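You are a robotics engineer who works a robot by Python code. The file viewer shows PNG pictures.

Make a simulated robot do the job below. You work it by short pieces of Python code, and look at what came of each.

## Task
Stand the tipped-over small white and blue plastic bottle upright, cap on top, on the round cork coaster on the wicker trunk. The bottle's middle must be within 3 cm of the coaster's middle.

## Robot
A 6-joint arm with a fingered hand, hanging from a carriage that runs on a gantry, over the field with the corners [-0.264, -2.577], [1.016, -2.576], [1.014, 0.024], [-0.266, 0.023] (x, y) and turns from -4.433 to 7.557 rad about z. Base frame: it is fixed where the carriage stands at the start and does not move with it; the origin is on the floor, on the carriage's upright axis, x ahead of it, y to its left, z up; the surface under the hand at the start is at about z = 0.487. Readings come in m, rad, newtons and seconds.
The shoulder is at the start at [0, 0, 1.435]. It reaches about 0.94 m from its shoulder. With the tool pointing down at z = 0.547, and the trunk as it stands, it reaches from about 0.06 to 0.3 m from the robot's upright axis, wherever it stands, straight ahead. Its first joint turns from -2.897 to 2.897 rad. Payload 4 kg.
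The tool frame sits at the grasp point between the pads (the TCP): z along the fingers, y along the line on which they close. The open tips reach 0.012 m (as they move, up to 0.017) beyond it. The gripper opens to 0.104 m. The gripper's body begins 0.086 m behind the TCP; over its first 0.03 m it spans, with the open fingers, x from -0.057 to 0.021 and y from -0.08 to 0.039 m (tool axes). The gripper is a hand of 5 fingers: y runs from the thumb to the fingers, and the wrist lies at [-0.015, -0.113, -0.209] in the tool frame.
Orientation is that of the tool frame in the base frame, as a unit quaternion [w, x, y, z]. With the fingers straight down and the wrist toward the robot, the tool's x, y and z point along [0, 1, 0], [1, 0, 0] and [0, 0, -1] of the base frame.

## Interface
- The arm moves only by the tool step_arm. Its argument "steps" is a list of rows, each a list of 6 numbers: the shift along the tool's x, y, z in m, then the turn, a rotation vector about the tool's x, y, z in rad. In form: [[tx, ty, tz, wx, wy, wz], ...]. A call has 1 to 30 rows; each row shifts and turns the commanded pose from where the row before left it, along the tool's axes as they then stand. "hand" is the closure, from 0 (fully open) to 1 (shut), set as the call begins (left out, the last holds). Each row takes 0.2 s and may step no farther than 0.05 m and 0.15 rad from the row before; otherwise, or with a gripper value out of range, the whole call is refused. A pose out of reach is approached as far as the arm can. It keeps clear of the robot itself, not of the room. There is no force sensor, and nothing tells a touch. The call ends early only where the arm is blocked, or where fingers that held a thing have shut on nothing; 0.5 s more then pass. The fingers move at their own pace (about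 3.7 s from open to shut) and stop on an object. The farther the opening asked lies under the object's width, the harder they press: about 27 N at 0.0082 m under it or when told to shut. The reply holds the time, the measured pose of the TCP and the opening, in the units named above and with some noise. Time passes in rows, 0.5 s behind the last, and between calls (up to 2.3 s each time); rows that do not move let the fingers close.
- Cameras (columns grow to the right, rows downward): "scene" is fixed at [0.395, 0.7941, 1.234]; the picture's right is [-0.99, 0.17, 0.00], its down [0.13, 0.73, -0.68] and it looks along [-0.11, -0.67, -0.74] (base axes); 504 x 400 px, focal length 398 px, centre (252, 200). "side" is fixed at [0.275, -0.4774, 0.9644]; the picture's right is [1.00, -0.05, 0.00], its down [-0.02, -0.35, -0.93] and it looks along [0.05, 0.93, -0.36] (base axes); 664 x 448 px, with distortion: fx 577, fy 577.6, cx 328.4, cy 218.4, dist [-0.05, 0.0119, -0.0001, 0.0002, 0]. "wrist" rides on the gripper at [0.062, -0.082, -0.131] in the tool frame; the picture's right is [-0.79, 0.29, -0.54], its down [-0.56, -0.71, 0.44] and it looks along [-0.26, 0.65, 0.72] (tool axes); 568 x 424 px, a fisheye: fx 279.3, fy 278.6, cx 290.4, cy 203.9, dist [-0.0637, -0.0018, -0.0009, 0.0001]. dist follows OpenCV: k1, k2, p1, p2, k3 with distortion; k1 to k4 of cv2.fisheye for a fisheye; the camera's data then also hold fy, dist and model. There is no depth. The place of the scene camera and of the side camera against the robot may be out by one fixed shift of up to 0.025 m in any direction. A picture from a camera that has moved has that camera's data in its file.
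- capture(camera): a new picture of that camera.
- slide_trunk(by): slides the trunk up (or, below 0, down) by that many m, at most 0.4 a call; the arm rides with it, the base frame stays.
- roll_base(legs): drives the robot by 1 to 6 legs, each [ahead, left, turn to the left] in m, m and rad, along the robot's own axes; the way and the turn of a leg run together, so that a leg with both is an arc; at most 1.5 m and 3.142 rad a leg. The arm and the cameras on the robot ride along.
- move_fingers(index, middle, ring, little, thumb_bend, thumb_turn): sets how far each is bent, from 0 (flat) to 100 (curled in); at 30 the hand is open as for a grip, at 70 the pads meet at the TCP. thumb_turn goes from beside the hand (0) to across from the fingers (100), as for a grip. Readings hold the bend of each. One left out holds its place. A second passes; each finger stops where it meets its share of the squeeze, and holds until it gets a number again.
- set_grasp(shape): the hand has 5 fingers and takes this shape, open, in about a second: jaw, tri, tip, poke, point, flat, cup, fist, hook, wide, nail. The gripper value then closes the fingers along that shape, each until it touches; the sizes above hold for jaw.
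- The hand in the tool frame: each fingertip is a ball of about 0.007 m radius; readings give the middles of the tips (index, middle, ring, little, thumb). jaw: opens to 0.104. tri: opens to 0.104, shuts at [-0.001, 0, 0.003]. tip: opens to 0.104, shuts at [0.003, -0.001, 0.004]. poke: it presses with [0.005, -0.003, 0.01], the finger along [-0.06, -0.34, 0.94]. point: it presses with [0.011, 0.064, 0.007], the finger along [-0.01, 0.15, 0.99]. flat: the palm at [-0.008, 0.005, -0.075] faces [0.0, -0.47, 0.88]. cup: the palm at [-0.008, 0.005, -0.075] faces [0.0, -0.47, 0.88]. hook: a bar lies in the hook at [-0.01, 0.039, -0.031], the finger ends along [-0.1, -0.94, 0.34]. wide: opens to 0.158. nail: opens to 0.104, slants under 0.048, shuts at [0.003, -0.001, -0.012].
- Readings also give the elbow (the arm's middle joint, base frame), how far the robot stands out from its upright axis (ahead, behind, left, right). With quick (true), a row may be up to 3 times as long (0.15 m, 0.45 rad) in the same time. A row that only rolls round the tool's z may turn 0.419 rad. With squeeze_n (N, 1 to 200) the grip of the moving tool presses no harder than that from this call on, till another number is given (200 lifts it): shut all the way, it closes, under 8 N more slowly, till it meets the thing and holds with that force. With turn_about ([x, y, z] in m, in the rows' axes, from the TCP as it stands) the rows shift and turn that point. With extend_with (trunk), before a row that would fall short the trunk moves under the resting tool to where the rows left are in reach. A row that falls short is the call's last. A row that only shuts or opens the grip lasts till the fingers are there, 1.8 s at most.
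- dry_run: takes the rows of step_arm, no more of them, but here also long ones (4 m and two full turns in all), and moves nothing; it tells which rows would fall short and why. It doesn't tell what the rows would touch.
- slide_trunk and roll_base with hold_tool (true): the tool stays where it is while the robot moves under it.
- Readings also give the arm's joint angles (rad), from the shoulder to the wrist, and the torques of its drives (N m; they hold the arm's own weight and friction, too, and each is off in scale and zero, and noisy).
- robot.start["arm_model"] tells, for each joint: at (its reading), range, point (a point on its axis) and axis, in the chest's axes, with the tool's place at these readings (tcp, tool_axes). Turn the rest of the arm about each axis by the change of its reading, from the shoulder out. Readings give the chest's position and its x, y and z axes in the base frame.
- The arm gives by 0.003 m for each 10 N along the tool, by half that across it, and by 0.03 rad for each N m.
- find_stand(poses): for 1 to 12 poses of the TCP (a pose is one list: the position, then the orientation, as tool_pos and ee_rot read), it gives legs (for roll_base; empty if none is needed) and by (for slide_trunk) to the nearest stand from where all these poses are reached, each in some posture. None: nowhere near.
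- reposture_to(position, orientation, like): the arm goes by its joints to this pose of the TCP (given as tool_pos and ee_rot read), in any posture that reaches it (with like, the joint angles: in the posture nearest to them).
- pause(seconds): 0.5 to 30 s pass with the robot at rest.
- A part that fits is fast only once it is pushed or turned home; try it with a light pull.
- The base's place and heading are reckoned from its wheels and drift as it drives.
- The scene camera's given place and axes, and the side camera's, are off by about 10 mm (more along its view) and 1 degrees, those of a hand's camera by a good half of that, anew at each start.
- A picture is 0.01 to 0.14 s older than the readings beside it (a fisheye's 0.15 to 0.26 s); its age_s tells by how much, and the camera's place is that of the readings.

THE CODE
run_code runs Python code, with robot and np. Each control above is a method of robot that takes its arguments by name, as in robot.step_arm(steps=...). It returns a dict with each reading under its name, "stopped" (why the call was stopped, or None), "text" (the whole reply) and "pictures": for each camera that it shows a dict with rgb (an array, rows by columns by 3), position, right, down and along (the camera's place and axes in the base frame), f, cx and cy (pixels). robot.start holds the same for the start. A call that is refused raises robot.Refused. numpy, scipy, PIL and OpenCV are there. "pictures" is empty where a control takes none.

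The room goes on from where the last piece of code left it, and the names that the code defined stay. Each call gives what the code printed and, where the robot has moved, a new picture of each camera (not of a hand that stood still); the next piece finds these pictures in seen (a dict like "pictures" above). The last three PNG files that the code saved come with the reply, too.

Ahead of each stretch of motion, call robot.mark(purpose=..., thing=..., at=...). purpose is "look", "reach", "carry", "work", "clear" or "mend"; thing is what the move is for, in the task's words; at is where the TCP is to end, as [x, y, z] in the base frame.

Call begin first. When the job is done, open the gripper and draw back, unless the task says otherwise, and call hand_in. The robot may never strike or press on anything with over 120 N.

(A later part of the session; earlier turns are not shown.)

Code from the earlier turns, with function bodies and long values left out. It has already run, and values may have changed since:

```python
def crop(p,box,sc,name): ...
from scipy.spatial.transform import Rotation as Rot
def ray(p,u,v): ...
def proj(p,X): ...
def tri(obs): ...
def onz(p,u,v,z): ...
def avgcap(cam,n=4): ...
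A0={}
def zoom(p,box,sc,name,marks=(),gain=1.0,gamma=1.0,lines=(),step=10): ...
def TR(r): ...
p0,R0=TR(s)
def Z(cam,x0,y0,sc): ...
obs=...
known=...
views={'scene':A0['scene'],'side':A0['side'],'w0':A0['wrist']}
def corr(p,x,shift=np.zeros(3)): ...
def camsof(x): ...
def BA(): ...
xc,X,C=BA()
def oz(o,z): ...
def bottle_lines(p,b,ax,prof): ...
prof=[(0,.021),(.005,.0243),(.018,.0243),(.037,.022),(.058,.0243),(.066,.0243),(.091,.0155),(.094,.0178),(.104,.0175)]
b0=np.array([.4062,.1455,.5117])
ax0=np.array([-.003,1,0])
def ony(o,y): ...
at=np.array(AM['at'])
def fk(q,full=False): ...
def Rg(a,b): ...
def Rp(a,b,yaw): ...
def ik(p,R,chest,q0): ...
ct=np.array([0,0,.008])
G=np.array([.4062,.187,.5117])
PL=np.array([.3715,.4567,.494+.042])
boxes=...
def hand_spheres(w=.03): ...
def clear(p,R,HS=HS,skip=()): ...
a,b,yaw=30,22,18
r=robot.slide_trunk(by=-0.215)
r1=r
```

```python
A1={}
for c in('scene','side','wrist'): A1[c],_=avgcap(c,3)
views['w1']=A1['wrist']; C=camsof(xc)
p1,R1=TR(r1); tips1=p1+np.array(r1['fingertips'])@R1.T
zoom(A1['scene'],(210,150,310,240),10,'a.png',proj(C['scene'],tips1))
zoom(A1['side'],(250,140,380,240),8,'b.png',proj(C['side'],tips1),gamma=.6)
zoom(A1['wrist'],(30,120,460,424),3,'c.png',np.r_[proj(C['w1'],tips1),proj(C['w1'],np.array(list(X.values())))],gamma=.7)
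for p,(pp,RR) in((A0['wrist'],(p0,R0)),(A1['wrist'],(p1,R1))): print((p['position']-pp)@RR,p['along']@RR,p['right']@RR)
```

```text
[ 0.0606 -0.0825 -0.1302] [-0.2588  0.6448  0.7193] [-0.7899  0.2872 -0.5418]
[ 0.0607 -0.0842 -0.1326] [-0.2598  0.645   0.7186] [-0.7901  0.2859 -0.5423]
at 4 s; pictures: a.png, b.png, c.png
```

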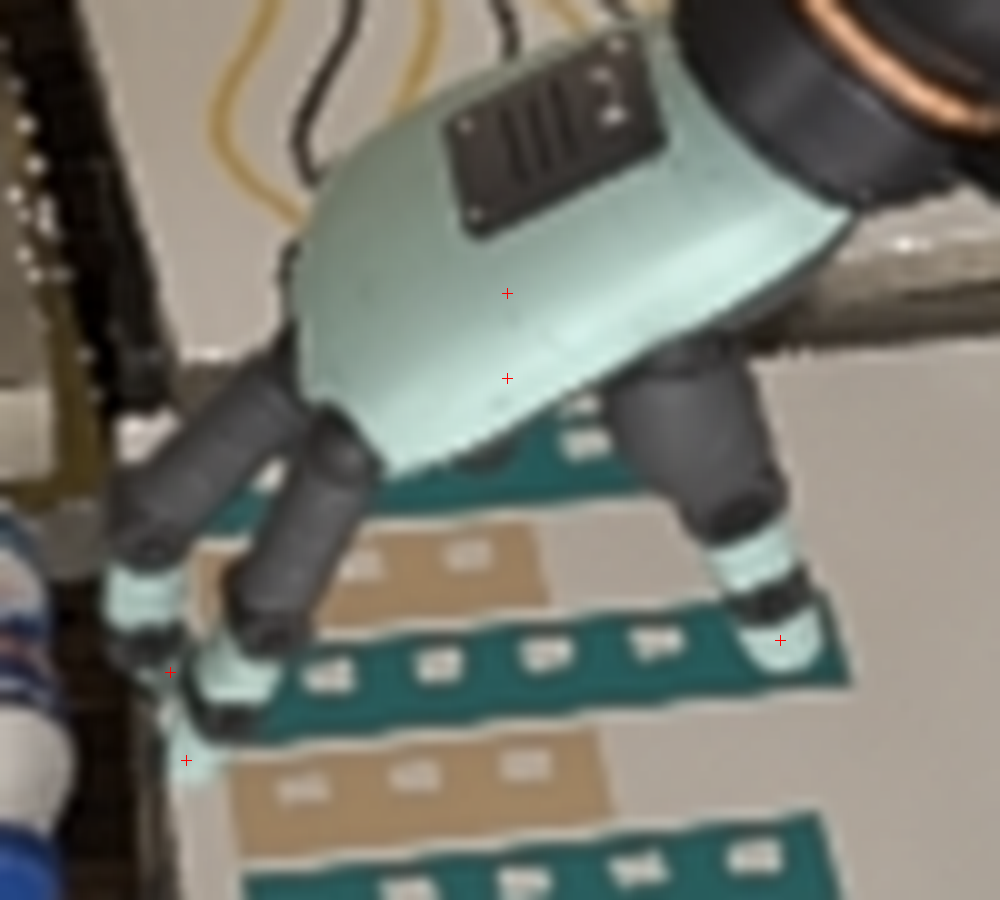

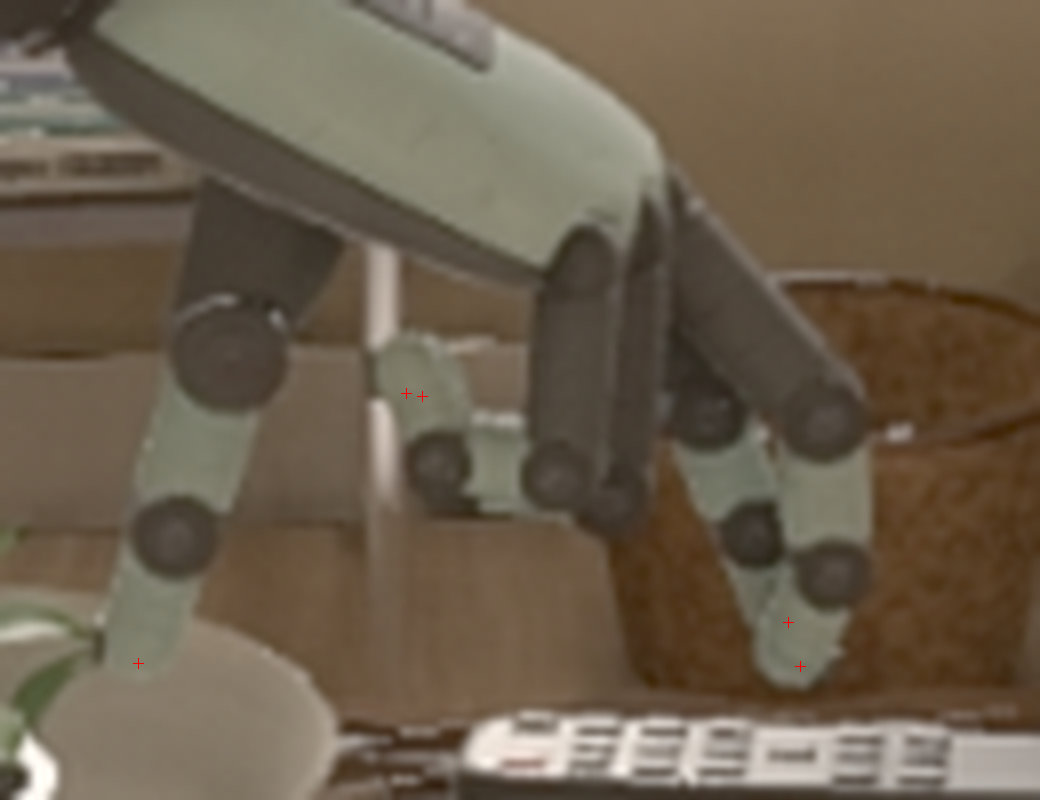

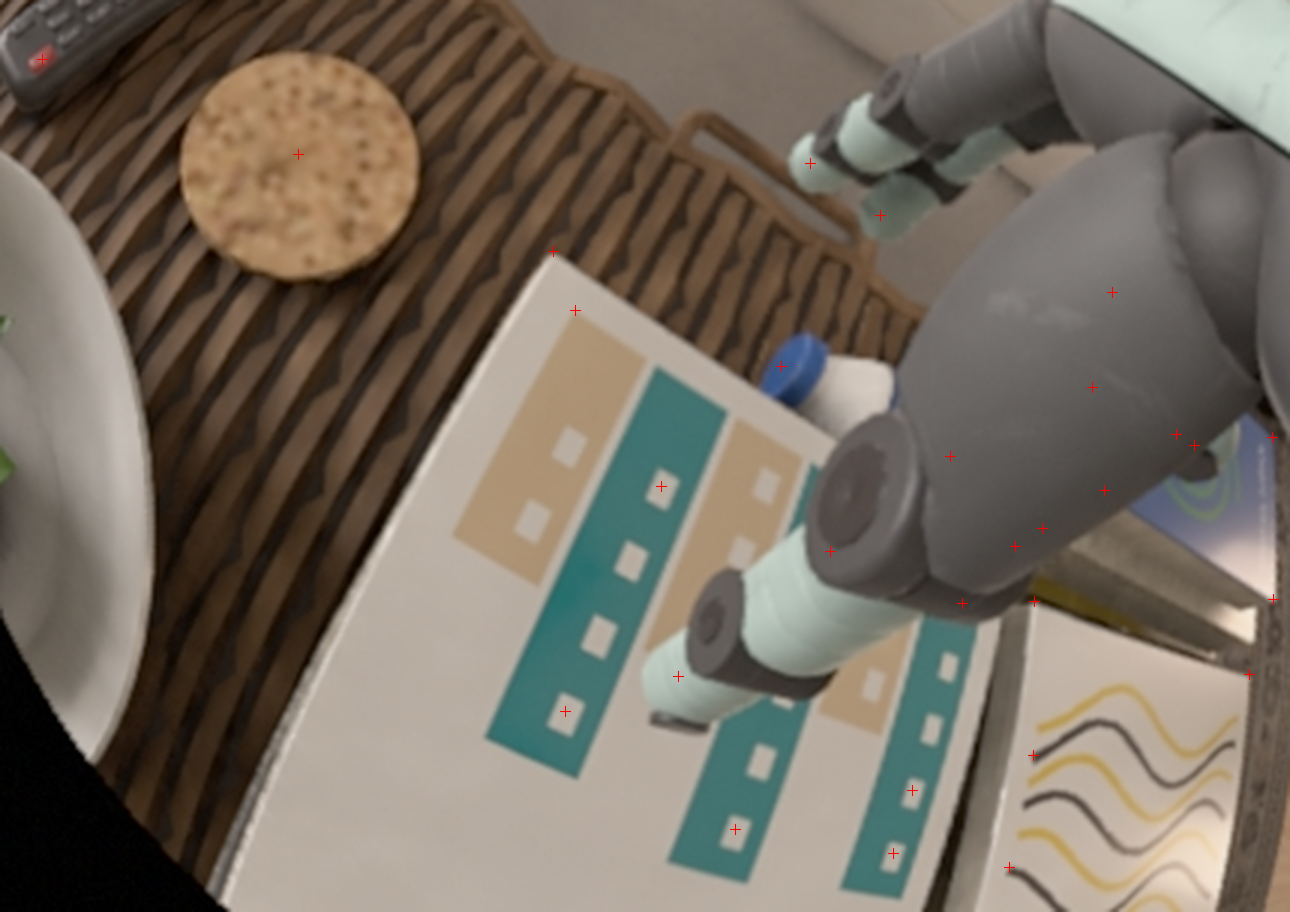

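```python
from scipy.spatial.transform import Slerp
from math import comb
cmd=[np.array([.3061,.3049,.6475]),np.array([[0,1.,0],[1,0,0],[0,0,-1]])]
def rows_to(poses,start=None):
    p,R=cmd if start is None else start; out=[]
    for q,Q in poses:
        out.append([float(v) for v in np.r_[R.T@(q-p),Rot.from_matrix(R.T@Q).as_rotvec()]]); p,R=q,Q
    return out
def bez(Pn,t):
    n=len(Pn)-1; return sum(comb(n,i)*t**i*(1-t)**(n-i)*np.array(Pn[i],float) for i in range(n+1))
def sl(Ra,Rb,t): return Ra@Rot.from_rotvec(Rot.from_matrix(Ra.T@Rb).as_rotvec()*t).as_matrix()
ease=lambda t:t*t*(3-2*t)
def go(poses,**k):
    r=robot.step_arm(steps=rows_to(poses),**k)
    cmd[0],cmd[1]=poses[-1]
    p,R=TR(r); print(r['text']); print('stopped',r['stopped'],'err',p-cmd[0],Rot.from_matrix(cmd[1].T@R).as_rotvec())
    return r
a,b=30,19
RG=Rg(a,b); pre=G-RG@ct+[.004,.008,.045]
N=12
path=[(bez([cmd[0],[.39,.225,.65],pre],ease(t)),sl(cmd[1],RG,ease(t)**1.5)) for t in np.arange(1,N+1)/N]
q=at.copy()
TH=np.array([[0,-.06,.003,.009],[0,-.035,.008,.009],[.01,.059,.003,.008],[.01,.035,.009,.008],[.062,-.082,-.131,.03]])
for p,R in path:
    q,e=ik(p,R,np.array([0,0,1.22]),q); print(p,q.round(2),round(e,3),clear(p,R,TH)[:2])
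print(robot.dry_run(steps=rows_to(path))['text'])
```

```text
[0.3094 0.3018 0.6476] [-1.2   0.11  0.    1.63  1.43 -0.97 -0.28] 0.0 [(0.079, 'GBtop'), (0.111, 'GBlow')]
[0.3182 0.2934 0.6474] [-1.16  0.11  0.    1.63  1.41 -0.98 -0.3 ] 0.0 [(0.078, 'GBtop'), (0.11, 'GBlow')]
[0.3308 0.2812 0.6461] [-1.11  0.11  0.    1.63  1.39 -1.   -0.34] 0.0 [(0.076, 'GBtop'), (0.108, 'GBlow')]
[0.3455 0.2671 0.6428] [-1.05  0.13  0.    1.6   1.37 -1.02 -0.4 ] 0.0 [(0.073, 'GBtop'), (0.104, 'GBlow')]
[0.3605 0.2524 0.6368] [-0.99  0.16  0.    1.55  1.36 -1.03 -0.47] 0.0 [(0.07, 'GBtop'), (0.098, 'GBlow')]
[0.3746 0.2385 0.6277] [-0.94  0.21  0.    1.46  1.35 -1.05 -0.53] 0.0 [(0.063, 'GBtop'), (0.092, 'GBlow')]
[0.3869 0.2262 0.6159] [-0.9   0.26  0.    1.35  1.34 -1.05 -0.58] 0.0 [(0.053, 'GBtop'), (0.084, 'GBlow')]
[0.3967 0.2161 0.6022] [-0.87  0.32  0.    1.21  1.31 -1.04 -0.59] 0.0 [(0.041, 'GBtop'), (0.073, 'GBlow')]
[0.4039 0.2084 0.5882] [-0.85  0.38  0.    1.05  1.27 -1.02 -0.58] 0.0 [(0.029, 'GBtop'), (0.061, 'GBlow')]
[0.4088 0.2031 0.5756] [-0.83  0.43  0.    0.9   1.22 -0.99 -0.54] 0.0 [(0.019, 'GBtop'), (0.05, 'GBlow')]
[0.4115 0.2    0.5666] [-0.83  0.48  0.    0.77  1.17 -0.97 -0.5 ] 0.0 [(0.013, 'GBtop'), (0.042, 'GBlow')]
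[0.4125 0.199  0.5633] [-0.82  0.5   0.    0.72  1.15 -0.96 -0.48] 0.0 [(0.011, 'GBtop'), (0.039, 'GBlow')]
every row is in reach
fingertips at the last pose, as now bent (base frame): [[0.465, 0.207, 0.536], [0.469, 0.188, 0.545], [0.426, 0.204, 0.622], [0.427, 0.193, 0.636], [0.355, 0.198, 0.581]]
at 4 s; pictures: scene, wrist, side
```

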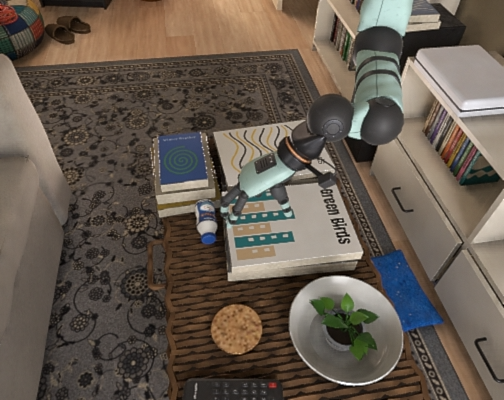

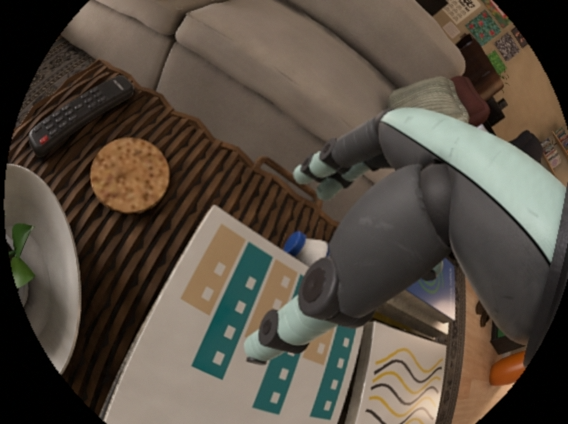

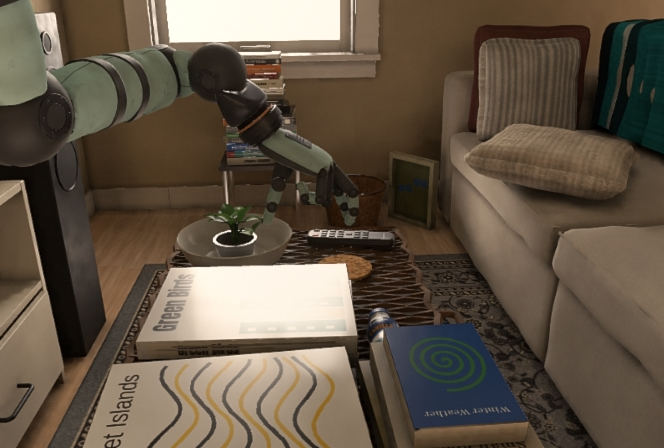

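```python
robot.mark(purpose="reach",thing="small white and blue plastic bottle",at=[0.409,0.191,0.518])
r2=go(path,hand=0.48)
A2={}
for c in('scene','side','wrist'): A2[c],_=avgcap(c,3)
views['w2']=A2['wrist']; C=camsof(xc)
tips2=cmd[0]+np.array(r2['fingertips'])@cmd[1].T
zoom(A2['scene'],(165,165,265,255),10,'a.png',proj(C['scene'],tips2),gamma=.7)
zoom(A2['side'],(320,230,450,350),8,'b.png',proj(C['side'],tips2),gamma=.6)
zoom(A2['wrist'],(130,110,460,380),4,'c.png',np.r_[proj(C['w2'],tips2),proj(C['w2'],np.array(list(X.values())))],gamma=.7,lines=bottle_lines(C['w2'],b0,ax0,prof))
p=A2['wrist'];print((p['position']-cmd[0])@cmd[1],p['along']@cmd[1],p['right']@cmd[1])
```

```text
time: 6.7
tool_pos: [0.411, 0.1992, 0.5617]
ee_rot: [0.068, 0.642, 0.705, -0.292]
grip_width: 0.054
shape: tri
bend: [49.0, 49.0, 95.0, 96.0, 50.0, 100.0]
fingertips: [[0.0093, 0.0338, 0.0041], [-0.0099, 0.034, 0.0046], [-0.0249, -0.0077, -0.0551], [-0.0414, -0.01, -0.0617], [-0.0002, -0.0355, 0.0032]]
joint angles: [-0.824, 0.497, 0.0, 0.73, 1.152, -0.96, -0.487]
joint torques: [-1.24, 14.14, -0.44, 5.35, 0.71, 0.48, -0.04]
elbow: [0.1452, 0.1577, 0.9089]
joints allow a turn about the tool's z of: [0.175, -0.873]
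trunk travel left (down, up): [-0.17, 0.428]
robot x, y, heading: [0.003, 0.0009, -0.006]
stands out: [0.488, 0.1, 0.374, 0.1]
chest position: [-0.0, -0.0006, 1.2206]
chest axes: [[1.0, 0.0, 0.0001], [0.0, 1.0, 0.0], [-0.0001, 0.0, 1.0]]
stopped None err [-0.0015  0.0002 -0.0016] [-0.0029  0.0006 -0.0032]
[ 0.0609 -0.0827 -0.1293] [-0.2573  0.6498  0.7152] [-0.7879  0.2876 -0.5446]
at 7 s; pictures: scene, wrist, side, a.png, b.png, c.png
```

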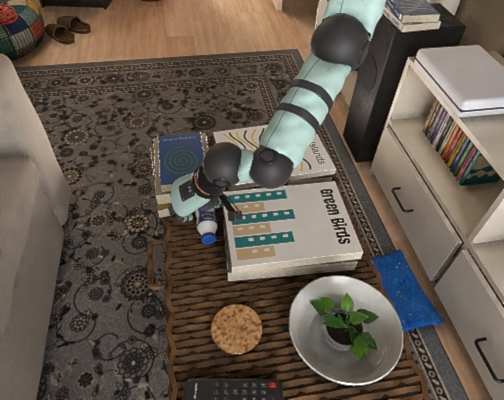

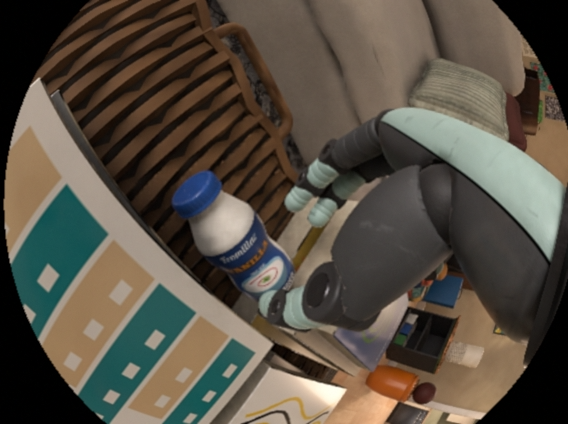

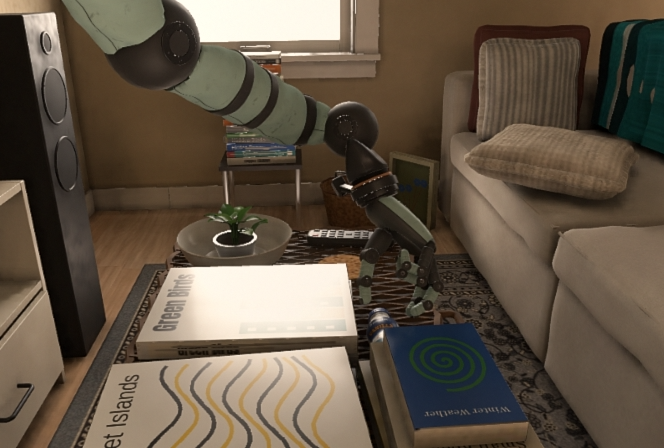

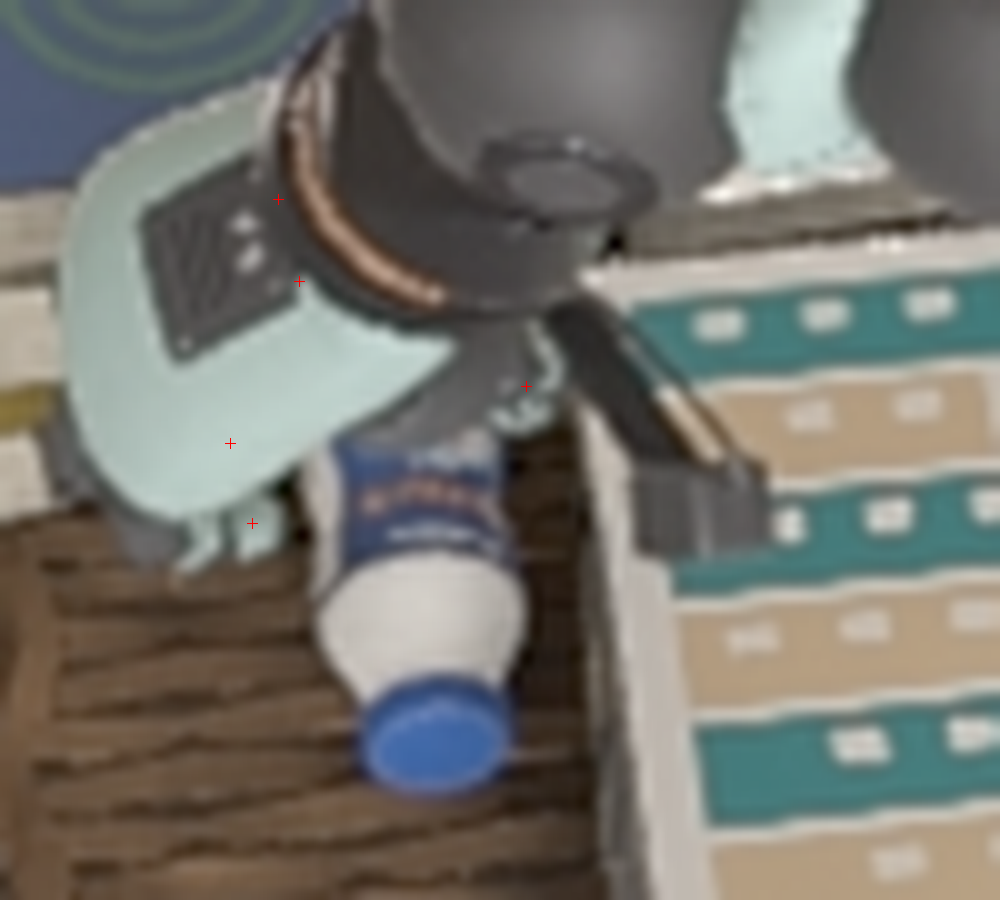

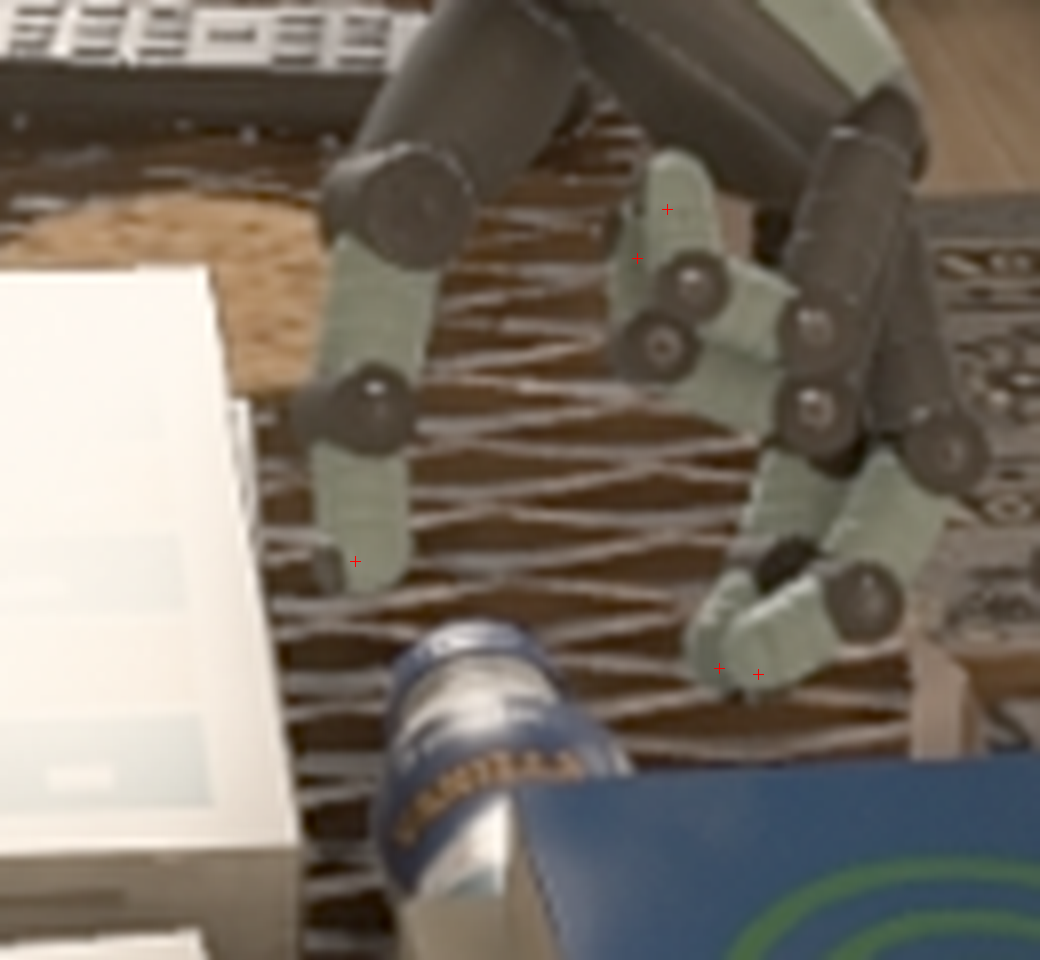

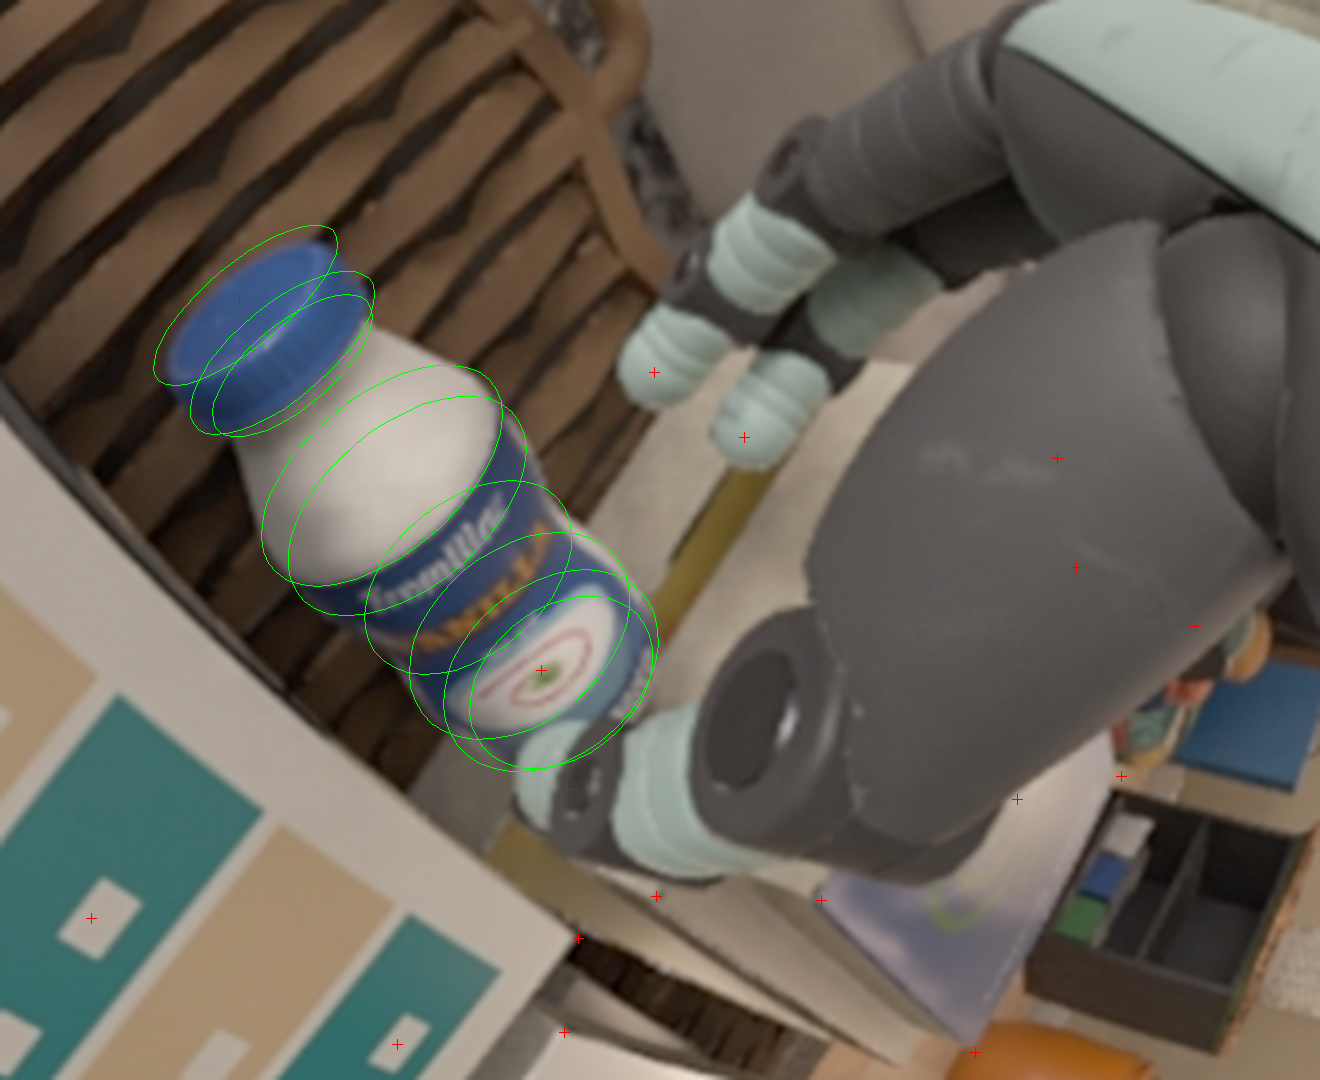

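```python
V1=Z('w1',30,120,3); V2=Z('w2',130,110,4)
for k,o in dict(red=V1(41,59),GB_pp=V1(555,253),g8=V1(576,312),g6=V1(662,489),g7=V1(566,715),g5=V1(736,833),g2=V1(913,794),g3=V1(894,857),QI_pp=V1(1034,603),QI_pm=V1(1250,677),q4=V1(1034,757),q2=V1(1009,869),B_mm=V1(1273,602)).items(): obs[k].append(o)
for k,o in dict(GB_pm=V2(578,937),g1=V2(399,1044),g4=V2(99,919),label=V2(546,676),B_mp=V2(820,897),QI_pp=V2(562,1031),B_mm=V2(972,1046),capend=V2(251,310)).items(): obs[k].append(o)
obs['GB_pp'].append(('w2',39.5,78))
p2=cmd[0]+np.array([-.0008,0,-.0012]); R2=TR(r2)[1]
tips2=p2+np.array(r2['fingertips'])@R2.T
tips1=np.array([.3063,.305,.648])+np.array(r1['fingertips'])@R1.T
s1=Z('scene',210,150,10);d1=Z('side',250,140,8);s2=Z('scene',165,165,10);d2=Z('side',320,230,8)
known+=[(tips1[4],s1(780,642),1),(tips1[0],s1(192,757),1),(tips1[4],d1(142,645),1),(tips1[1],d1(797,650),1),
(tips2[0],s2(256,528),1),(tips2[4],d2(365,550),1),(tips2[1],d2(762,655),1),(tips2[0],V2(657,370),1),(tips2[1],V2(750,433),1)]
xc,X,C=BA()
# bottle outline fit from silhouette points
print(C['w2']['position'])
for n,o in dict(lowedge1=V2(12,385),lowedge2=V2(150,555),lowedge3=V2(290,697)).items(): print(n,oz(o,.52))
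def sil(o,b,ax):
    c,d=ray(C[o[0]],o[1],o[2]); n=np.cross(ax,d); 
    t=np.linalg.lstsq(np.stack([ax,-d],1),c-b,rcond=None)[0]
    return round(t[0],4),round((c-b)@n/np.linalg.norm(n),4)
for o in [V2(236,447),V2(260,520),V2(295,590),V2(345,632),V2(385,662),V2(418,710),V2(490,762),V2(375,325),V2(450,362),V2(500,395),V2(535,455),V2(556,503),V2(590,530),V2(630,570),V2(655,620)]: print(sil(o,b0,ax0))
```

```text
cost 65.40659506450531 151
[[-0.0034 -0.0029 -0.0028 -0.0198  0.0143 -0.0226]
 [ 0.0039  0.0016  0.0008 -0.0136 -0.0033  0.012 ]
 [-0.0023  0.0054  0.0048 -0.008   0.0071 -0.0005]
 [ 0.0137 -0.009   0.0105  0.0189 -0.0022 -0.0064]]
GB_pp [0.3642 0.3509 0.5497] [0.0006 0.0005 0.0007] [0.1, 0.0, 1.4, 2.0, 0.9]
GB_pm [0.3621 0.1424 0.5505] [0.0005 0.0008 0.0006] [0.2, 0.1, 0.1]
GB_mm [0.0836 0.1452 0.5503] [0.0009 0.0013 0.0008] [0.3, 0.1]
GB_mp [0.0848 0.3549 0.5502] [0.0008 0.0011 0.0008] [0.4, 0.3, 0.1]
g1 [0.3285 0.1642 0.55  ] [0.0005 0.0008 0.0006] [0.2, 0.1, 0.1]
g2 [0.2526 0.1652 0.5504] [0.0006 0.0007 0.0007] [0.3, 0.1, 0.2, 0.3]
g3 [0.2272 0.1653 0.5506] [0.0006 0.0008 0.0007] [0.3, 0.1, 0.3, 0.3]
g4 [0.3239 0.2267 0.5502] [0.0005 0.0007 0.0008] [0.2, 0.1, 0.1]
g5 [0.2224 0.2279 0.5503] [0.0006 0.0008 0.0009] [0.4, 0.2, 0.2]
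g6 [0.3155 0.2893 0.5503] [0.0006 0.0006 0.0009] [0.1, 0.2, 0.2]
g7 [0.2393 0.2901 0.5502] [0.0006 0.0007 0.0009] [0.3, 0.1, 0.2]
g8 [0.3515 0.337  0.5503] [0.0007 0.0006 0.0008] [0.3, 0.5, 0.2]
QI_pp [0.3444 0.1229 0.5478] [0.0005 0.0008 0.0006] [0.2, 0.3, 0.4, 0.2]
QI_pm [ 0.3601 -0.0857  0.5487] [0.0011 0.0016 0.0009] [0.3, 0.2, 0.5]
q1 [0.1318 0.0943 0.5487] [0.0009 0.0013 0.0008] [0.3, 0.1]
q2 [0.2293 0.102  0.5488] [0.0007 0.0008 0.0007] [0.2, 0.1, 0.1, 0.1]
q3 [0.182  0.0985 0.5486] [0.0008 0.001  0.0008] [0.2, 0.1, 0.1]
q4 [0.2799 0.1048 0.5486] [0.0007 0.0008 0.0007] [0.3, 0.2, 0.3, 0.3]
B_mp [0.3928 0.1183 0.5747] [0.0005 0.0009 0.0006] [0.1, 0.7, 0.4]
B_pp [0.501  0.1216 0.5748] [0.0007 0.0011 0.0007] [0.3, 0.1]
B_pm [ 0.5056 -0.0558  0.575 ] [0.001  0.0012 0.0008] [0.3, 0.1]
B_mm [ 0.3959 -0.0577  0.5751] [0.0009 0.001  0.0006] [0.5, 0.2, 0.2, 0.5, 1.1]
Bsp [0.4495 0.0464 0.5758] [0.0008 0.0012 0.0008] [0.7, 0.2]
B2_mp [0.3774 0.1266 0.5488] [0.0007 0.0011 0.0008] [0.2, 0.1]
red [0.3219 0.575  0.5063] [0.0011 0.0009 0.0012] [0.1, 0.6, 0.3, 0.6]
coaster [0.3705 0.456  0.492 ] [0.0009 0.0009 0.0012] [0.6, 0.7, 0.5]
capend [0.4051 0.2474 0.5103] [0.0008 0.0011 0.0023] [0.2, 1.4, 0.2]
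label [0.3973 0.1706 0.5321] [0.0007 0.0016 0.0016] [0.4, 0.7, 0.1]
scene [-0.6729 -0.1247]
scene [-1.4047  0.2525]
side [0.4402 0.4252]
side [-0.4842  0.8465]
side [0.0917 0.368 ]
w0 [ 1.5404 -1.4312]
w0 [ 0.6462 -1.0456]
w0 [0.1023 0.6779]
w0 [ 1.4125 -3.517 ]
scene [ 0.055  -1.0774]
scene [-0.3719 -0.7272]
side [-0.3385  0.3905]
side [ 0.0298 -0.0396]
scene [-0.3617  0.1403]
side [-0.9871  0.3069]
side [-0.6056  0.9662]
w2 [-1.4682  0.052 ]
w2 [-2.4805  0.432 ]
[0.358  0.3108 0.663 ]
lowedge1 [0.369  0.2695 0.52  ]
lowedge2 [0.3669 0.2371 0.52  ]
lowedge3 [0.3657 0.2018 0.52  ]
(np.float64(0.0868), np.float64(0.0165))
(np.float64(0.0745), np.float64(0.0215))
(np.float64(0.0605), np.float64(0.0255))
(np.float64(0.0468), np.float64(0.0245))
(np.float64(0.0355), np.float64(0.0233))
(np.float64(0.0218), np.float64(0.0256))
(np.float64(-0.0028), np.float64(0.0236))
(np.float64(0.0874), np.float64(-0.013))
(np.float64(0.0742), np.float64(-0.0194))
(np.float64(0.0636), np.float64(-0.023))
(np.float64(0.0491), np.float64(-0.022))
(np.float64(0.0373), np.float64(-0.02))
(np.float64(0.0275), np.float64(-0.0222))
(np.float64(0.0132), np.float64(-0.0239))
(np.float64(-0.0031), np.float64(-0.0221))
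at 7 s; pictures: none, as the robot has not moved
```

```python
b0=np.array([.4052,.1435,.5103]);ax0=np.array([0,1.,0])
prof=[(0,.021),(.005,.0243),(.02,.0243),(.039,.0216),(.06,.0243),(.067,.0238),(.089,.0148),(.094,.0175),(.104,.0168)]
ct=np.array([0,0,.004]); a,b=30,18; RG=Rg(a,b)
pg=np.array([.4103,.185,.5125])-RG@ct
N=8
path=[(cmd[0]+(pg-cmd[0])*ease(t),sl(cmd[1],RG,ease(t))) for t in np.arange(1,N+1)/N]
print(pg,ik(pg,RG,np.array([0,0,1.22]),r2['joint angles']))
robot.mark(purpose="reach",thing="small white and blue plastic bottle",at=[float(v) for v in pg])
r3=go(path)
A3={}
for c in('scene','side','wrist'): A3[c],_=avgcap(c,3)
views['w3']=A3['wrist']; C=camsof(xc)
tips3=cmd[0]+np.array(r3['fingertips'])@cmd[1].T; print(tips3)
zoom(A3['side'],(320,250,450,370),8,'b.png',proj(C['side'],tips3),gamma=.6)
zoom(A3['wrist'],(130,110,400,380),4,'c.png',proj(C['w3'],tips3),gamma=.7,lines=bottle_lines(C['w3'],b0,ax0,prof))
```

```text
[0.4114 0.187  0.5158] (array([-0.7933,  0.5231,  0.    ,  0.5077,  0.923 , -0.8342, -0.2196]), np.float64(1.4151258975360906e-11))
time: 8.7
tool_pos: [0.4122, 0.1869, 0.5164]
ee_rot: [0.075, 0.645, 0.703, -0.289]
grip_width: 0.054
shape: tri
bend: [49.0, 49.0, 95.0, 96.0, 50.0, 100.0]
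fingertips: [[0.0093, 0.0338, 0.0041], [-0.0099, 0.034, 0.0046], [-0.0249, -0.0077, -0.0551], [-0.0414, -0.01, -0.0617], [-0.0002, -0.0355, 0.0032]]
joint angles: [-0.794, 0.529, 0.0, 0.497, 0.923, -0.831, -0.218]
joint torques: [-1.07, 14.34, -0.78, 4.73, 1.03, 0.38, -0.06]
elbow: [0.154, 0.1627, 0.9119]
joints allow a turn about the tool's z of: [0.0, -1.222]
trunk travel left (down, up): [-0.17, 0.428]
robot x, y, heading: [0.003, 0.0009, -0.006]
stands out: [0.488, 0.1, 0.351, 0.1]
chest position: [-0.0, -0.0004, 1.2206]
chest axes: [[1.0, 0.0, 0.0001], [0.0, 1.0, 0.0001], [-0.0001, -0.0001, 1.0]]
stopped None err [ 0.0008 -0.0001  0.0006] [ 0.0005 -0.0039 -0.0006]
[[0.441  0.193  0.4976]
 [0.444  0.1761 0.5062]
 [0.4226 0.193  0.5754]
 [0.4248 0.182  0.5894]
 [0.3768 0.1852 0.5242]]
at 9 s; pictures: scene, wrist, side, b.png, c.png
```

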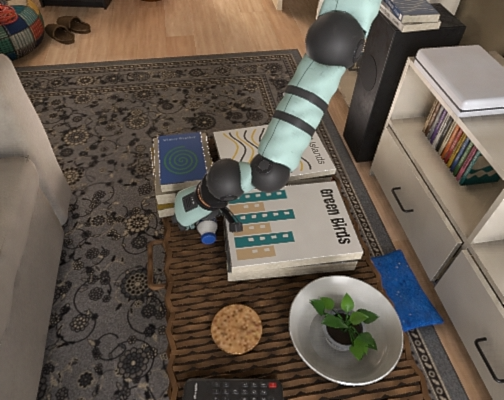

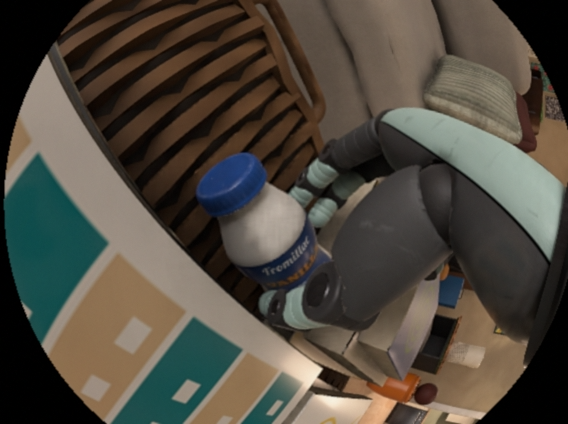

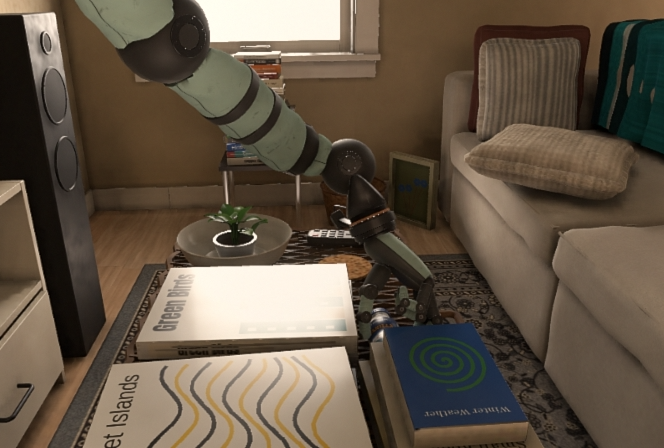

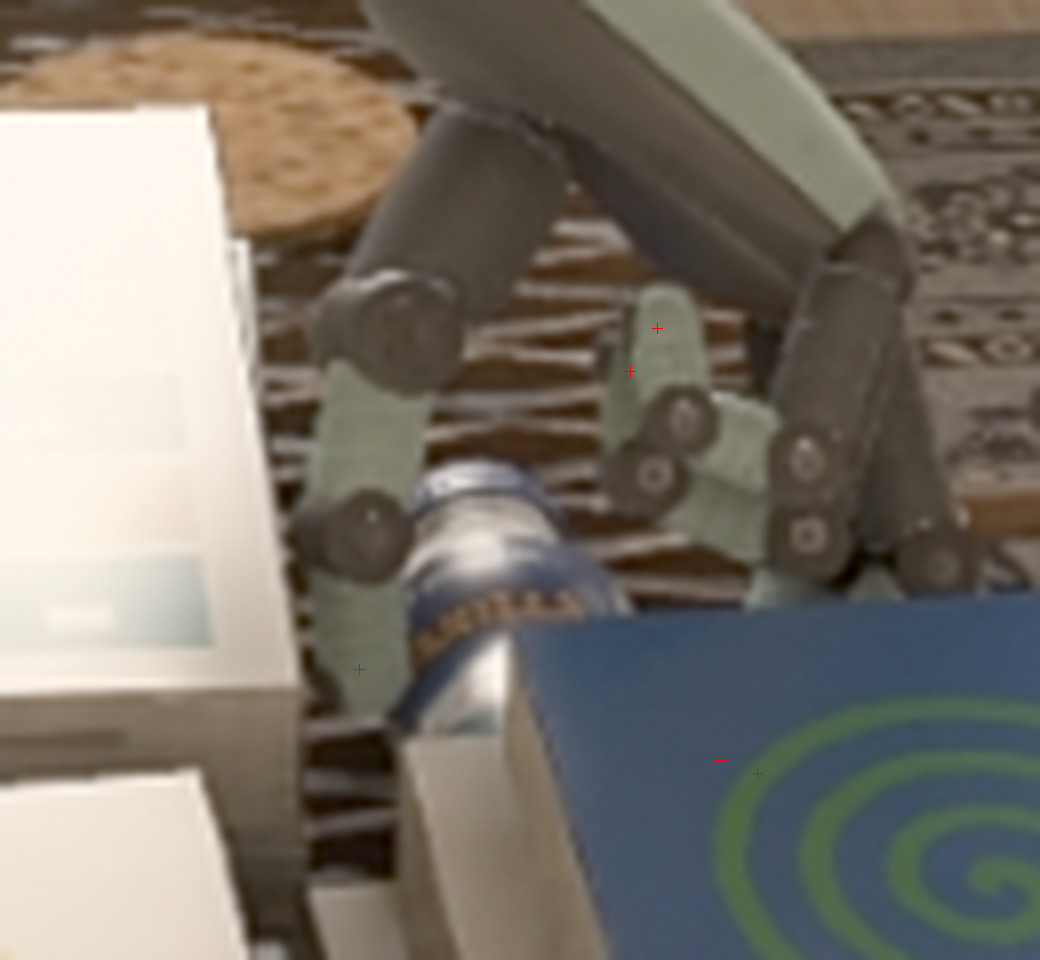

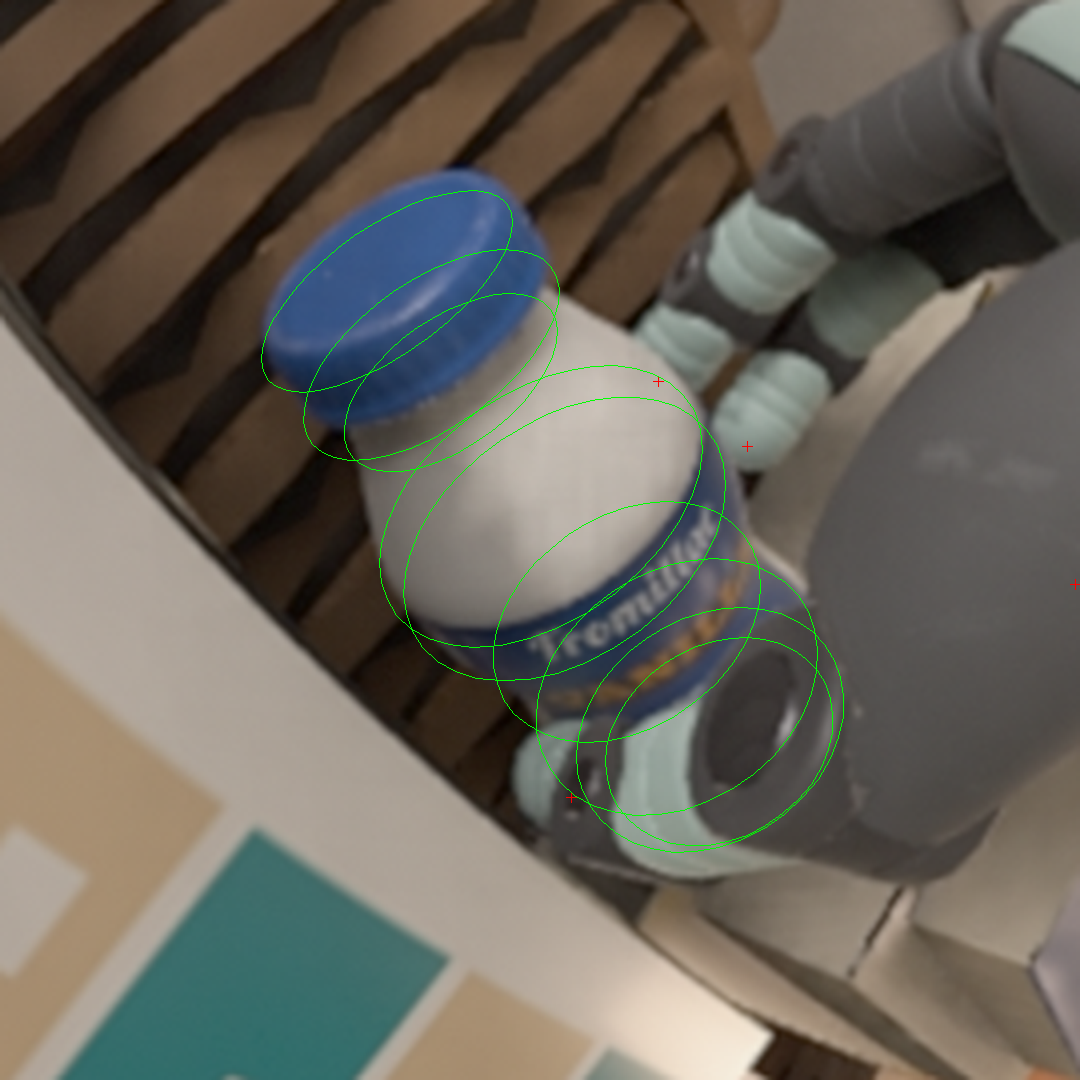

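```python
robot.mark(purpose="reach",thing="small white and blue plastic bottle",at=[0.410,0.187,0.515])
d=np.array([-.001,0,-.001])
path=[(cmd[0]+d*min(1,t),cmd[1]) for t in(.5,1,1,1,1)]
r4=go(path,hand=1.0,squeeze_n=16)
A4={}
for c in('scene','side','wrist'): A4[c],_=avgcap(c,3)
views['w4']=A4['wrist']; C=camsof(xc)
tips4=cmd[0]+np.array(r4['fingertips'])@cmd[1].T; print(tips4)
zoom(A4['side'],(320,250,450,370),8,'b.png',proj(C['side'],tips4),gamma=.6)
zoom(A4['wrist'],(130,110,400,380),4,'c.png',proj(C['w4'],tips4),gamma=.7)
```

```text
time: 11.2
tool_pos: [0.4103, 0.1887, 0.5145]
ee_rot: [0.075, 0.645, 0.703, -0.289]
grip_width: 0.0312
shape: tri
bend: [58.0, 60.0, 100.0, 100.0, 57.0, 100.0]
fingertips: [[0.0076, 0.0226, 0.0035], [-0.0105, 0.0193, 0.0045], [-0.0275, -0.0057, -0.064], [-0.0422, -0.0099, -0.0684], [-0.0009, -0.0269, 0.0026]]
joint angles: [-0.796, 0.527, 0.0, 0.496, 0.922, -0.831, -0.215]
joint torques: [-1.7, 13.01, -0.74, 4.2, 0.65, 0.11, 0.05]
elbow: [0.1559, 0.1572, 0.9147]
joints allow a turn about the tool's z of: [0.0, -1.222]
trunk travel left (down, up): [-0.17, 0.428]
robot x, y, heading: [0.003, 0.0009, -0.006]
stands out: [0.479, 0.1, 0.351, 0.1]
chest position: [0.0002, -0.0005, 1.2206]
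chest axes: [[1.0, 0.0, 0.0003], [0.0, 1.0, 0.0], [-0.0003, 0.0, 1.0]]
stopped None err [-0.0001  0.0017 -0.0003] [ 0.0005 -0.0039 -0.0006]
[[0.4298 0.1918 0.5013]
 [0.4291 0.1757 0.5101]
 [0.4263 0.1952 0.5823]
 [0.4258 0.1847 0.5943]
 [0.3842 0.1849 0.5214]]
at 11 s; pictures: scene, wrist, side, b.png, c.png
```

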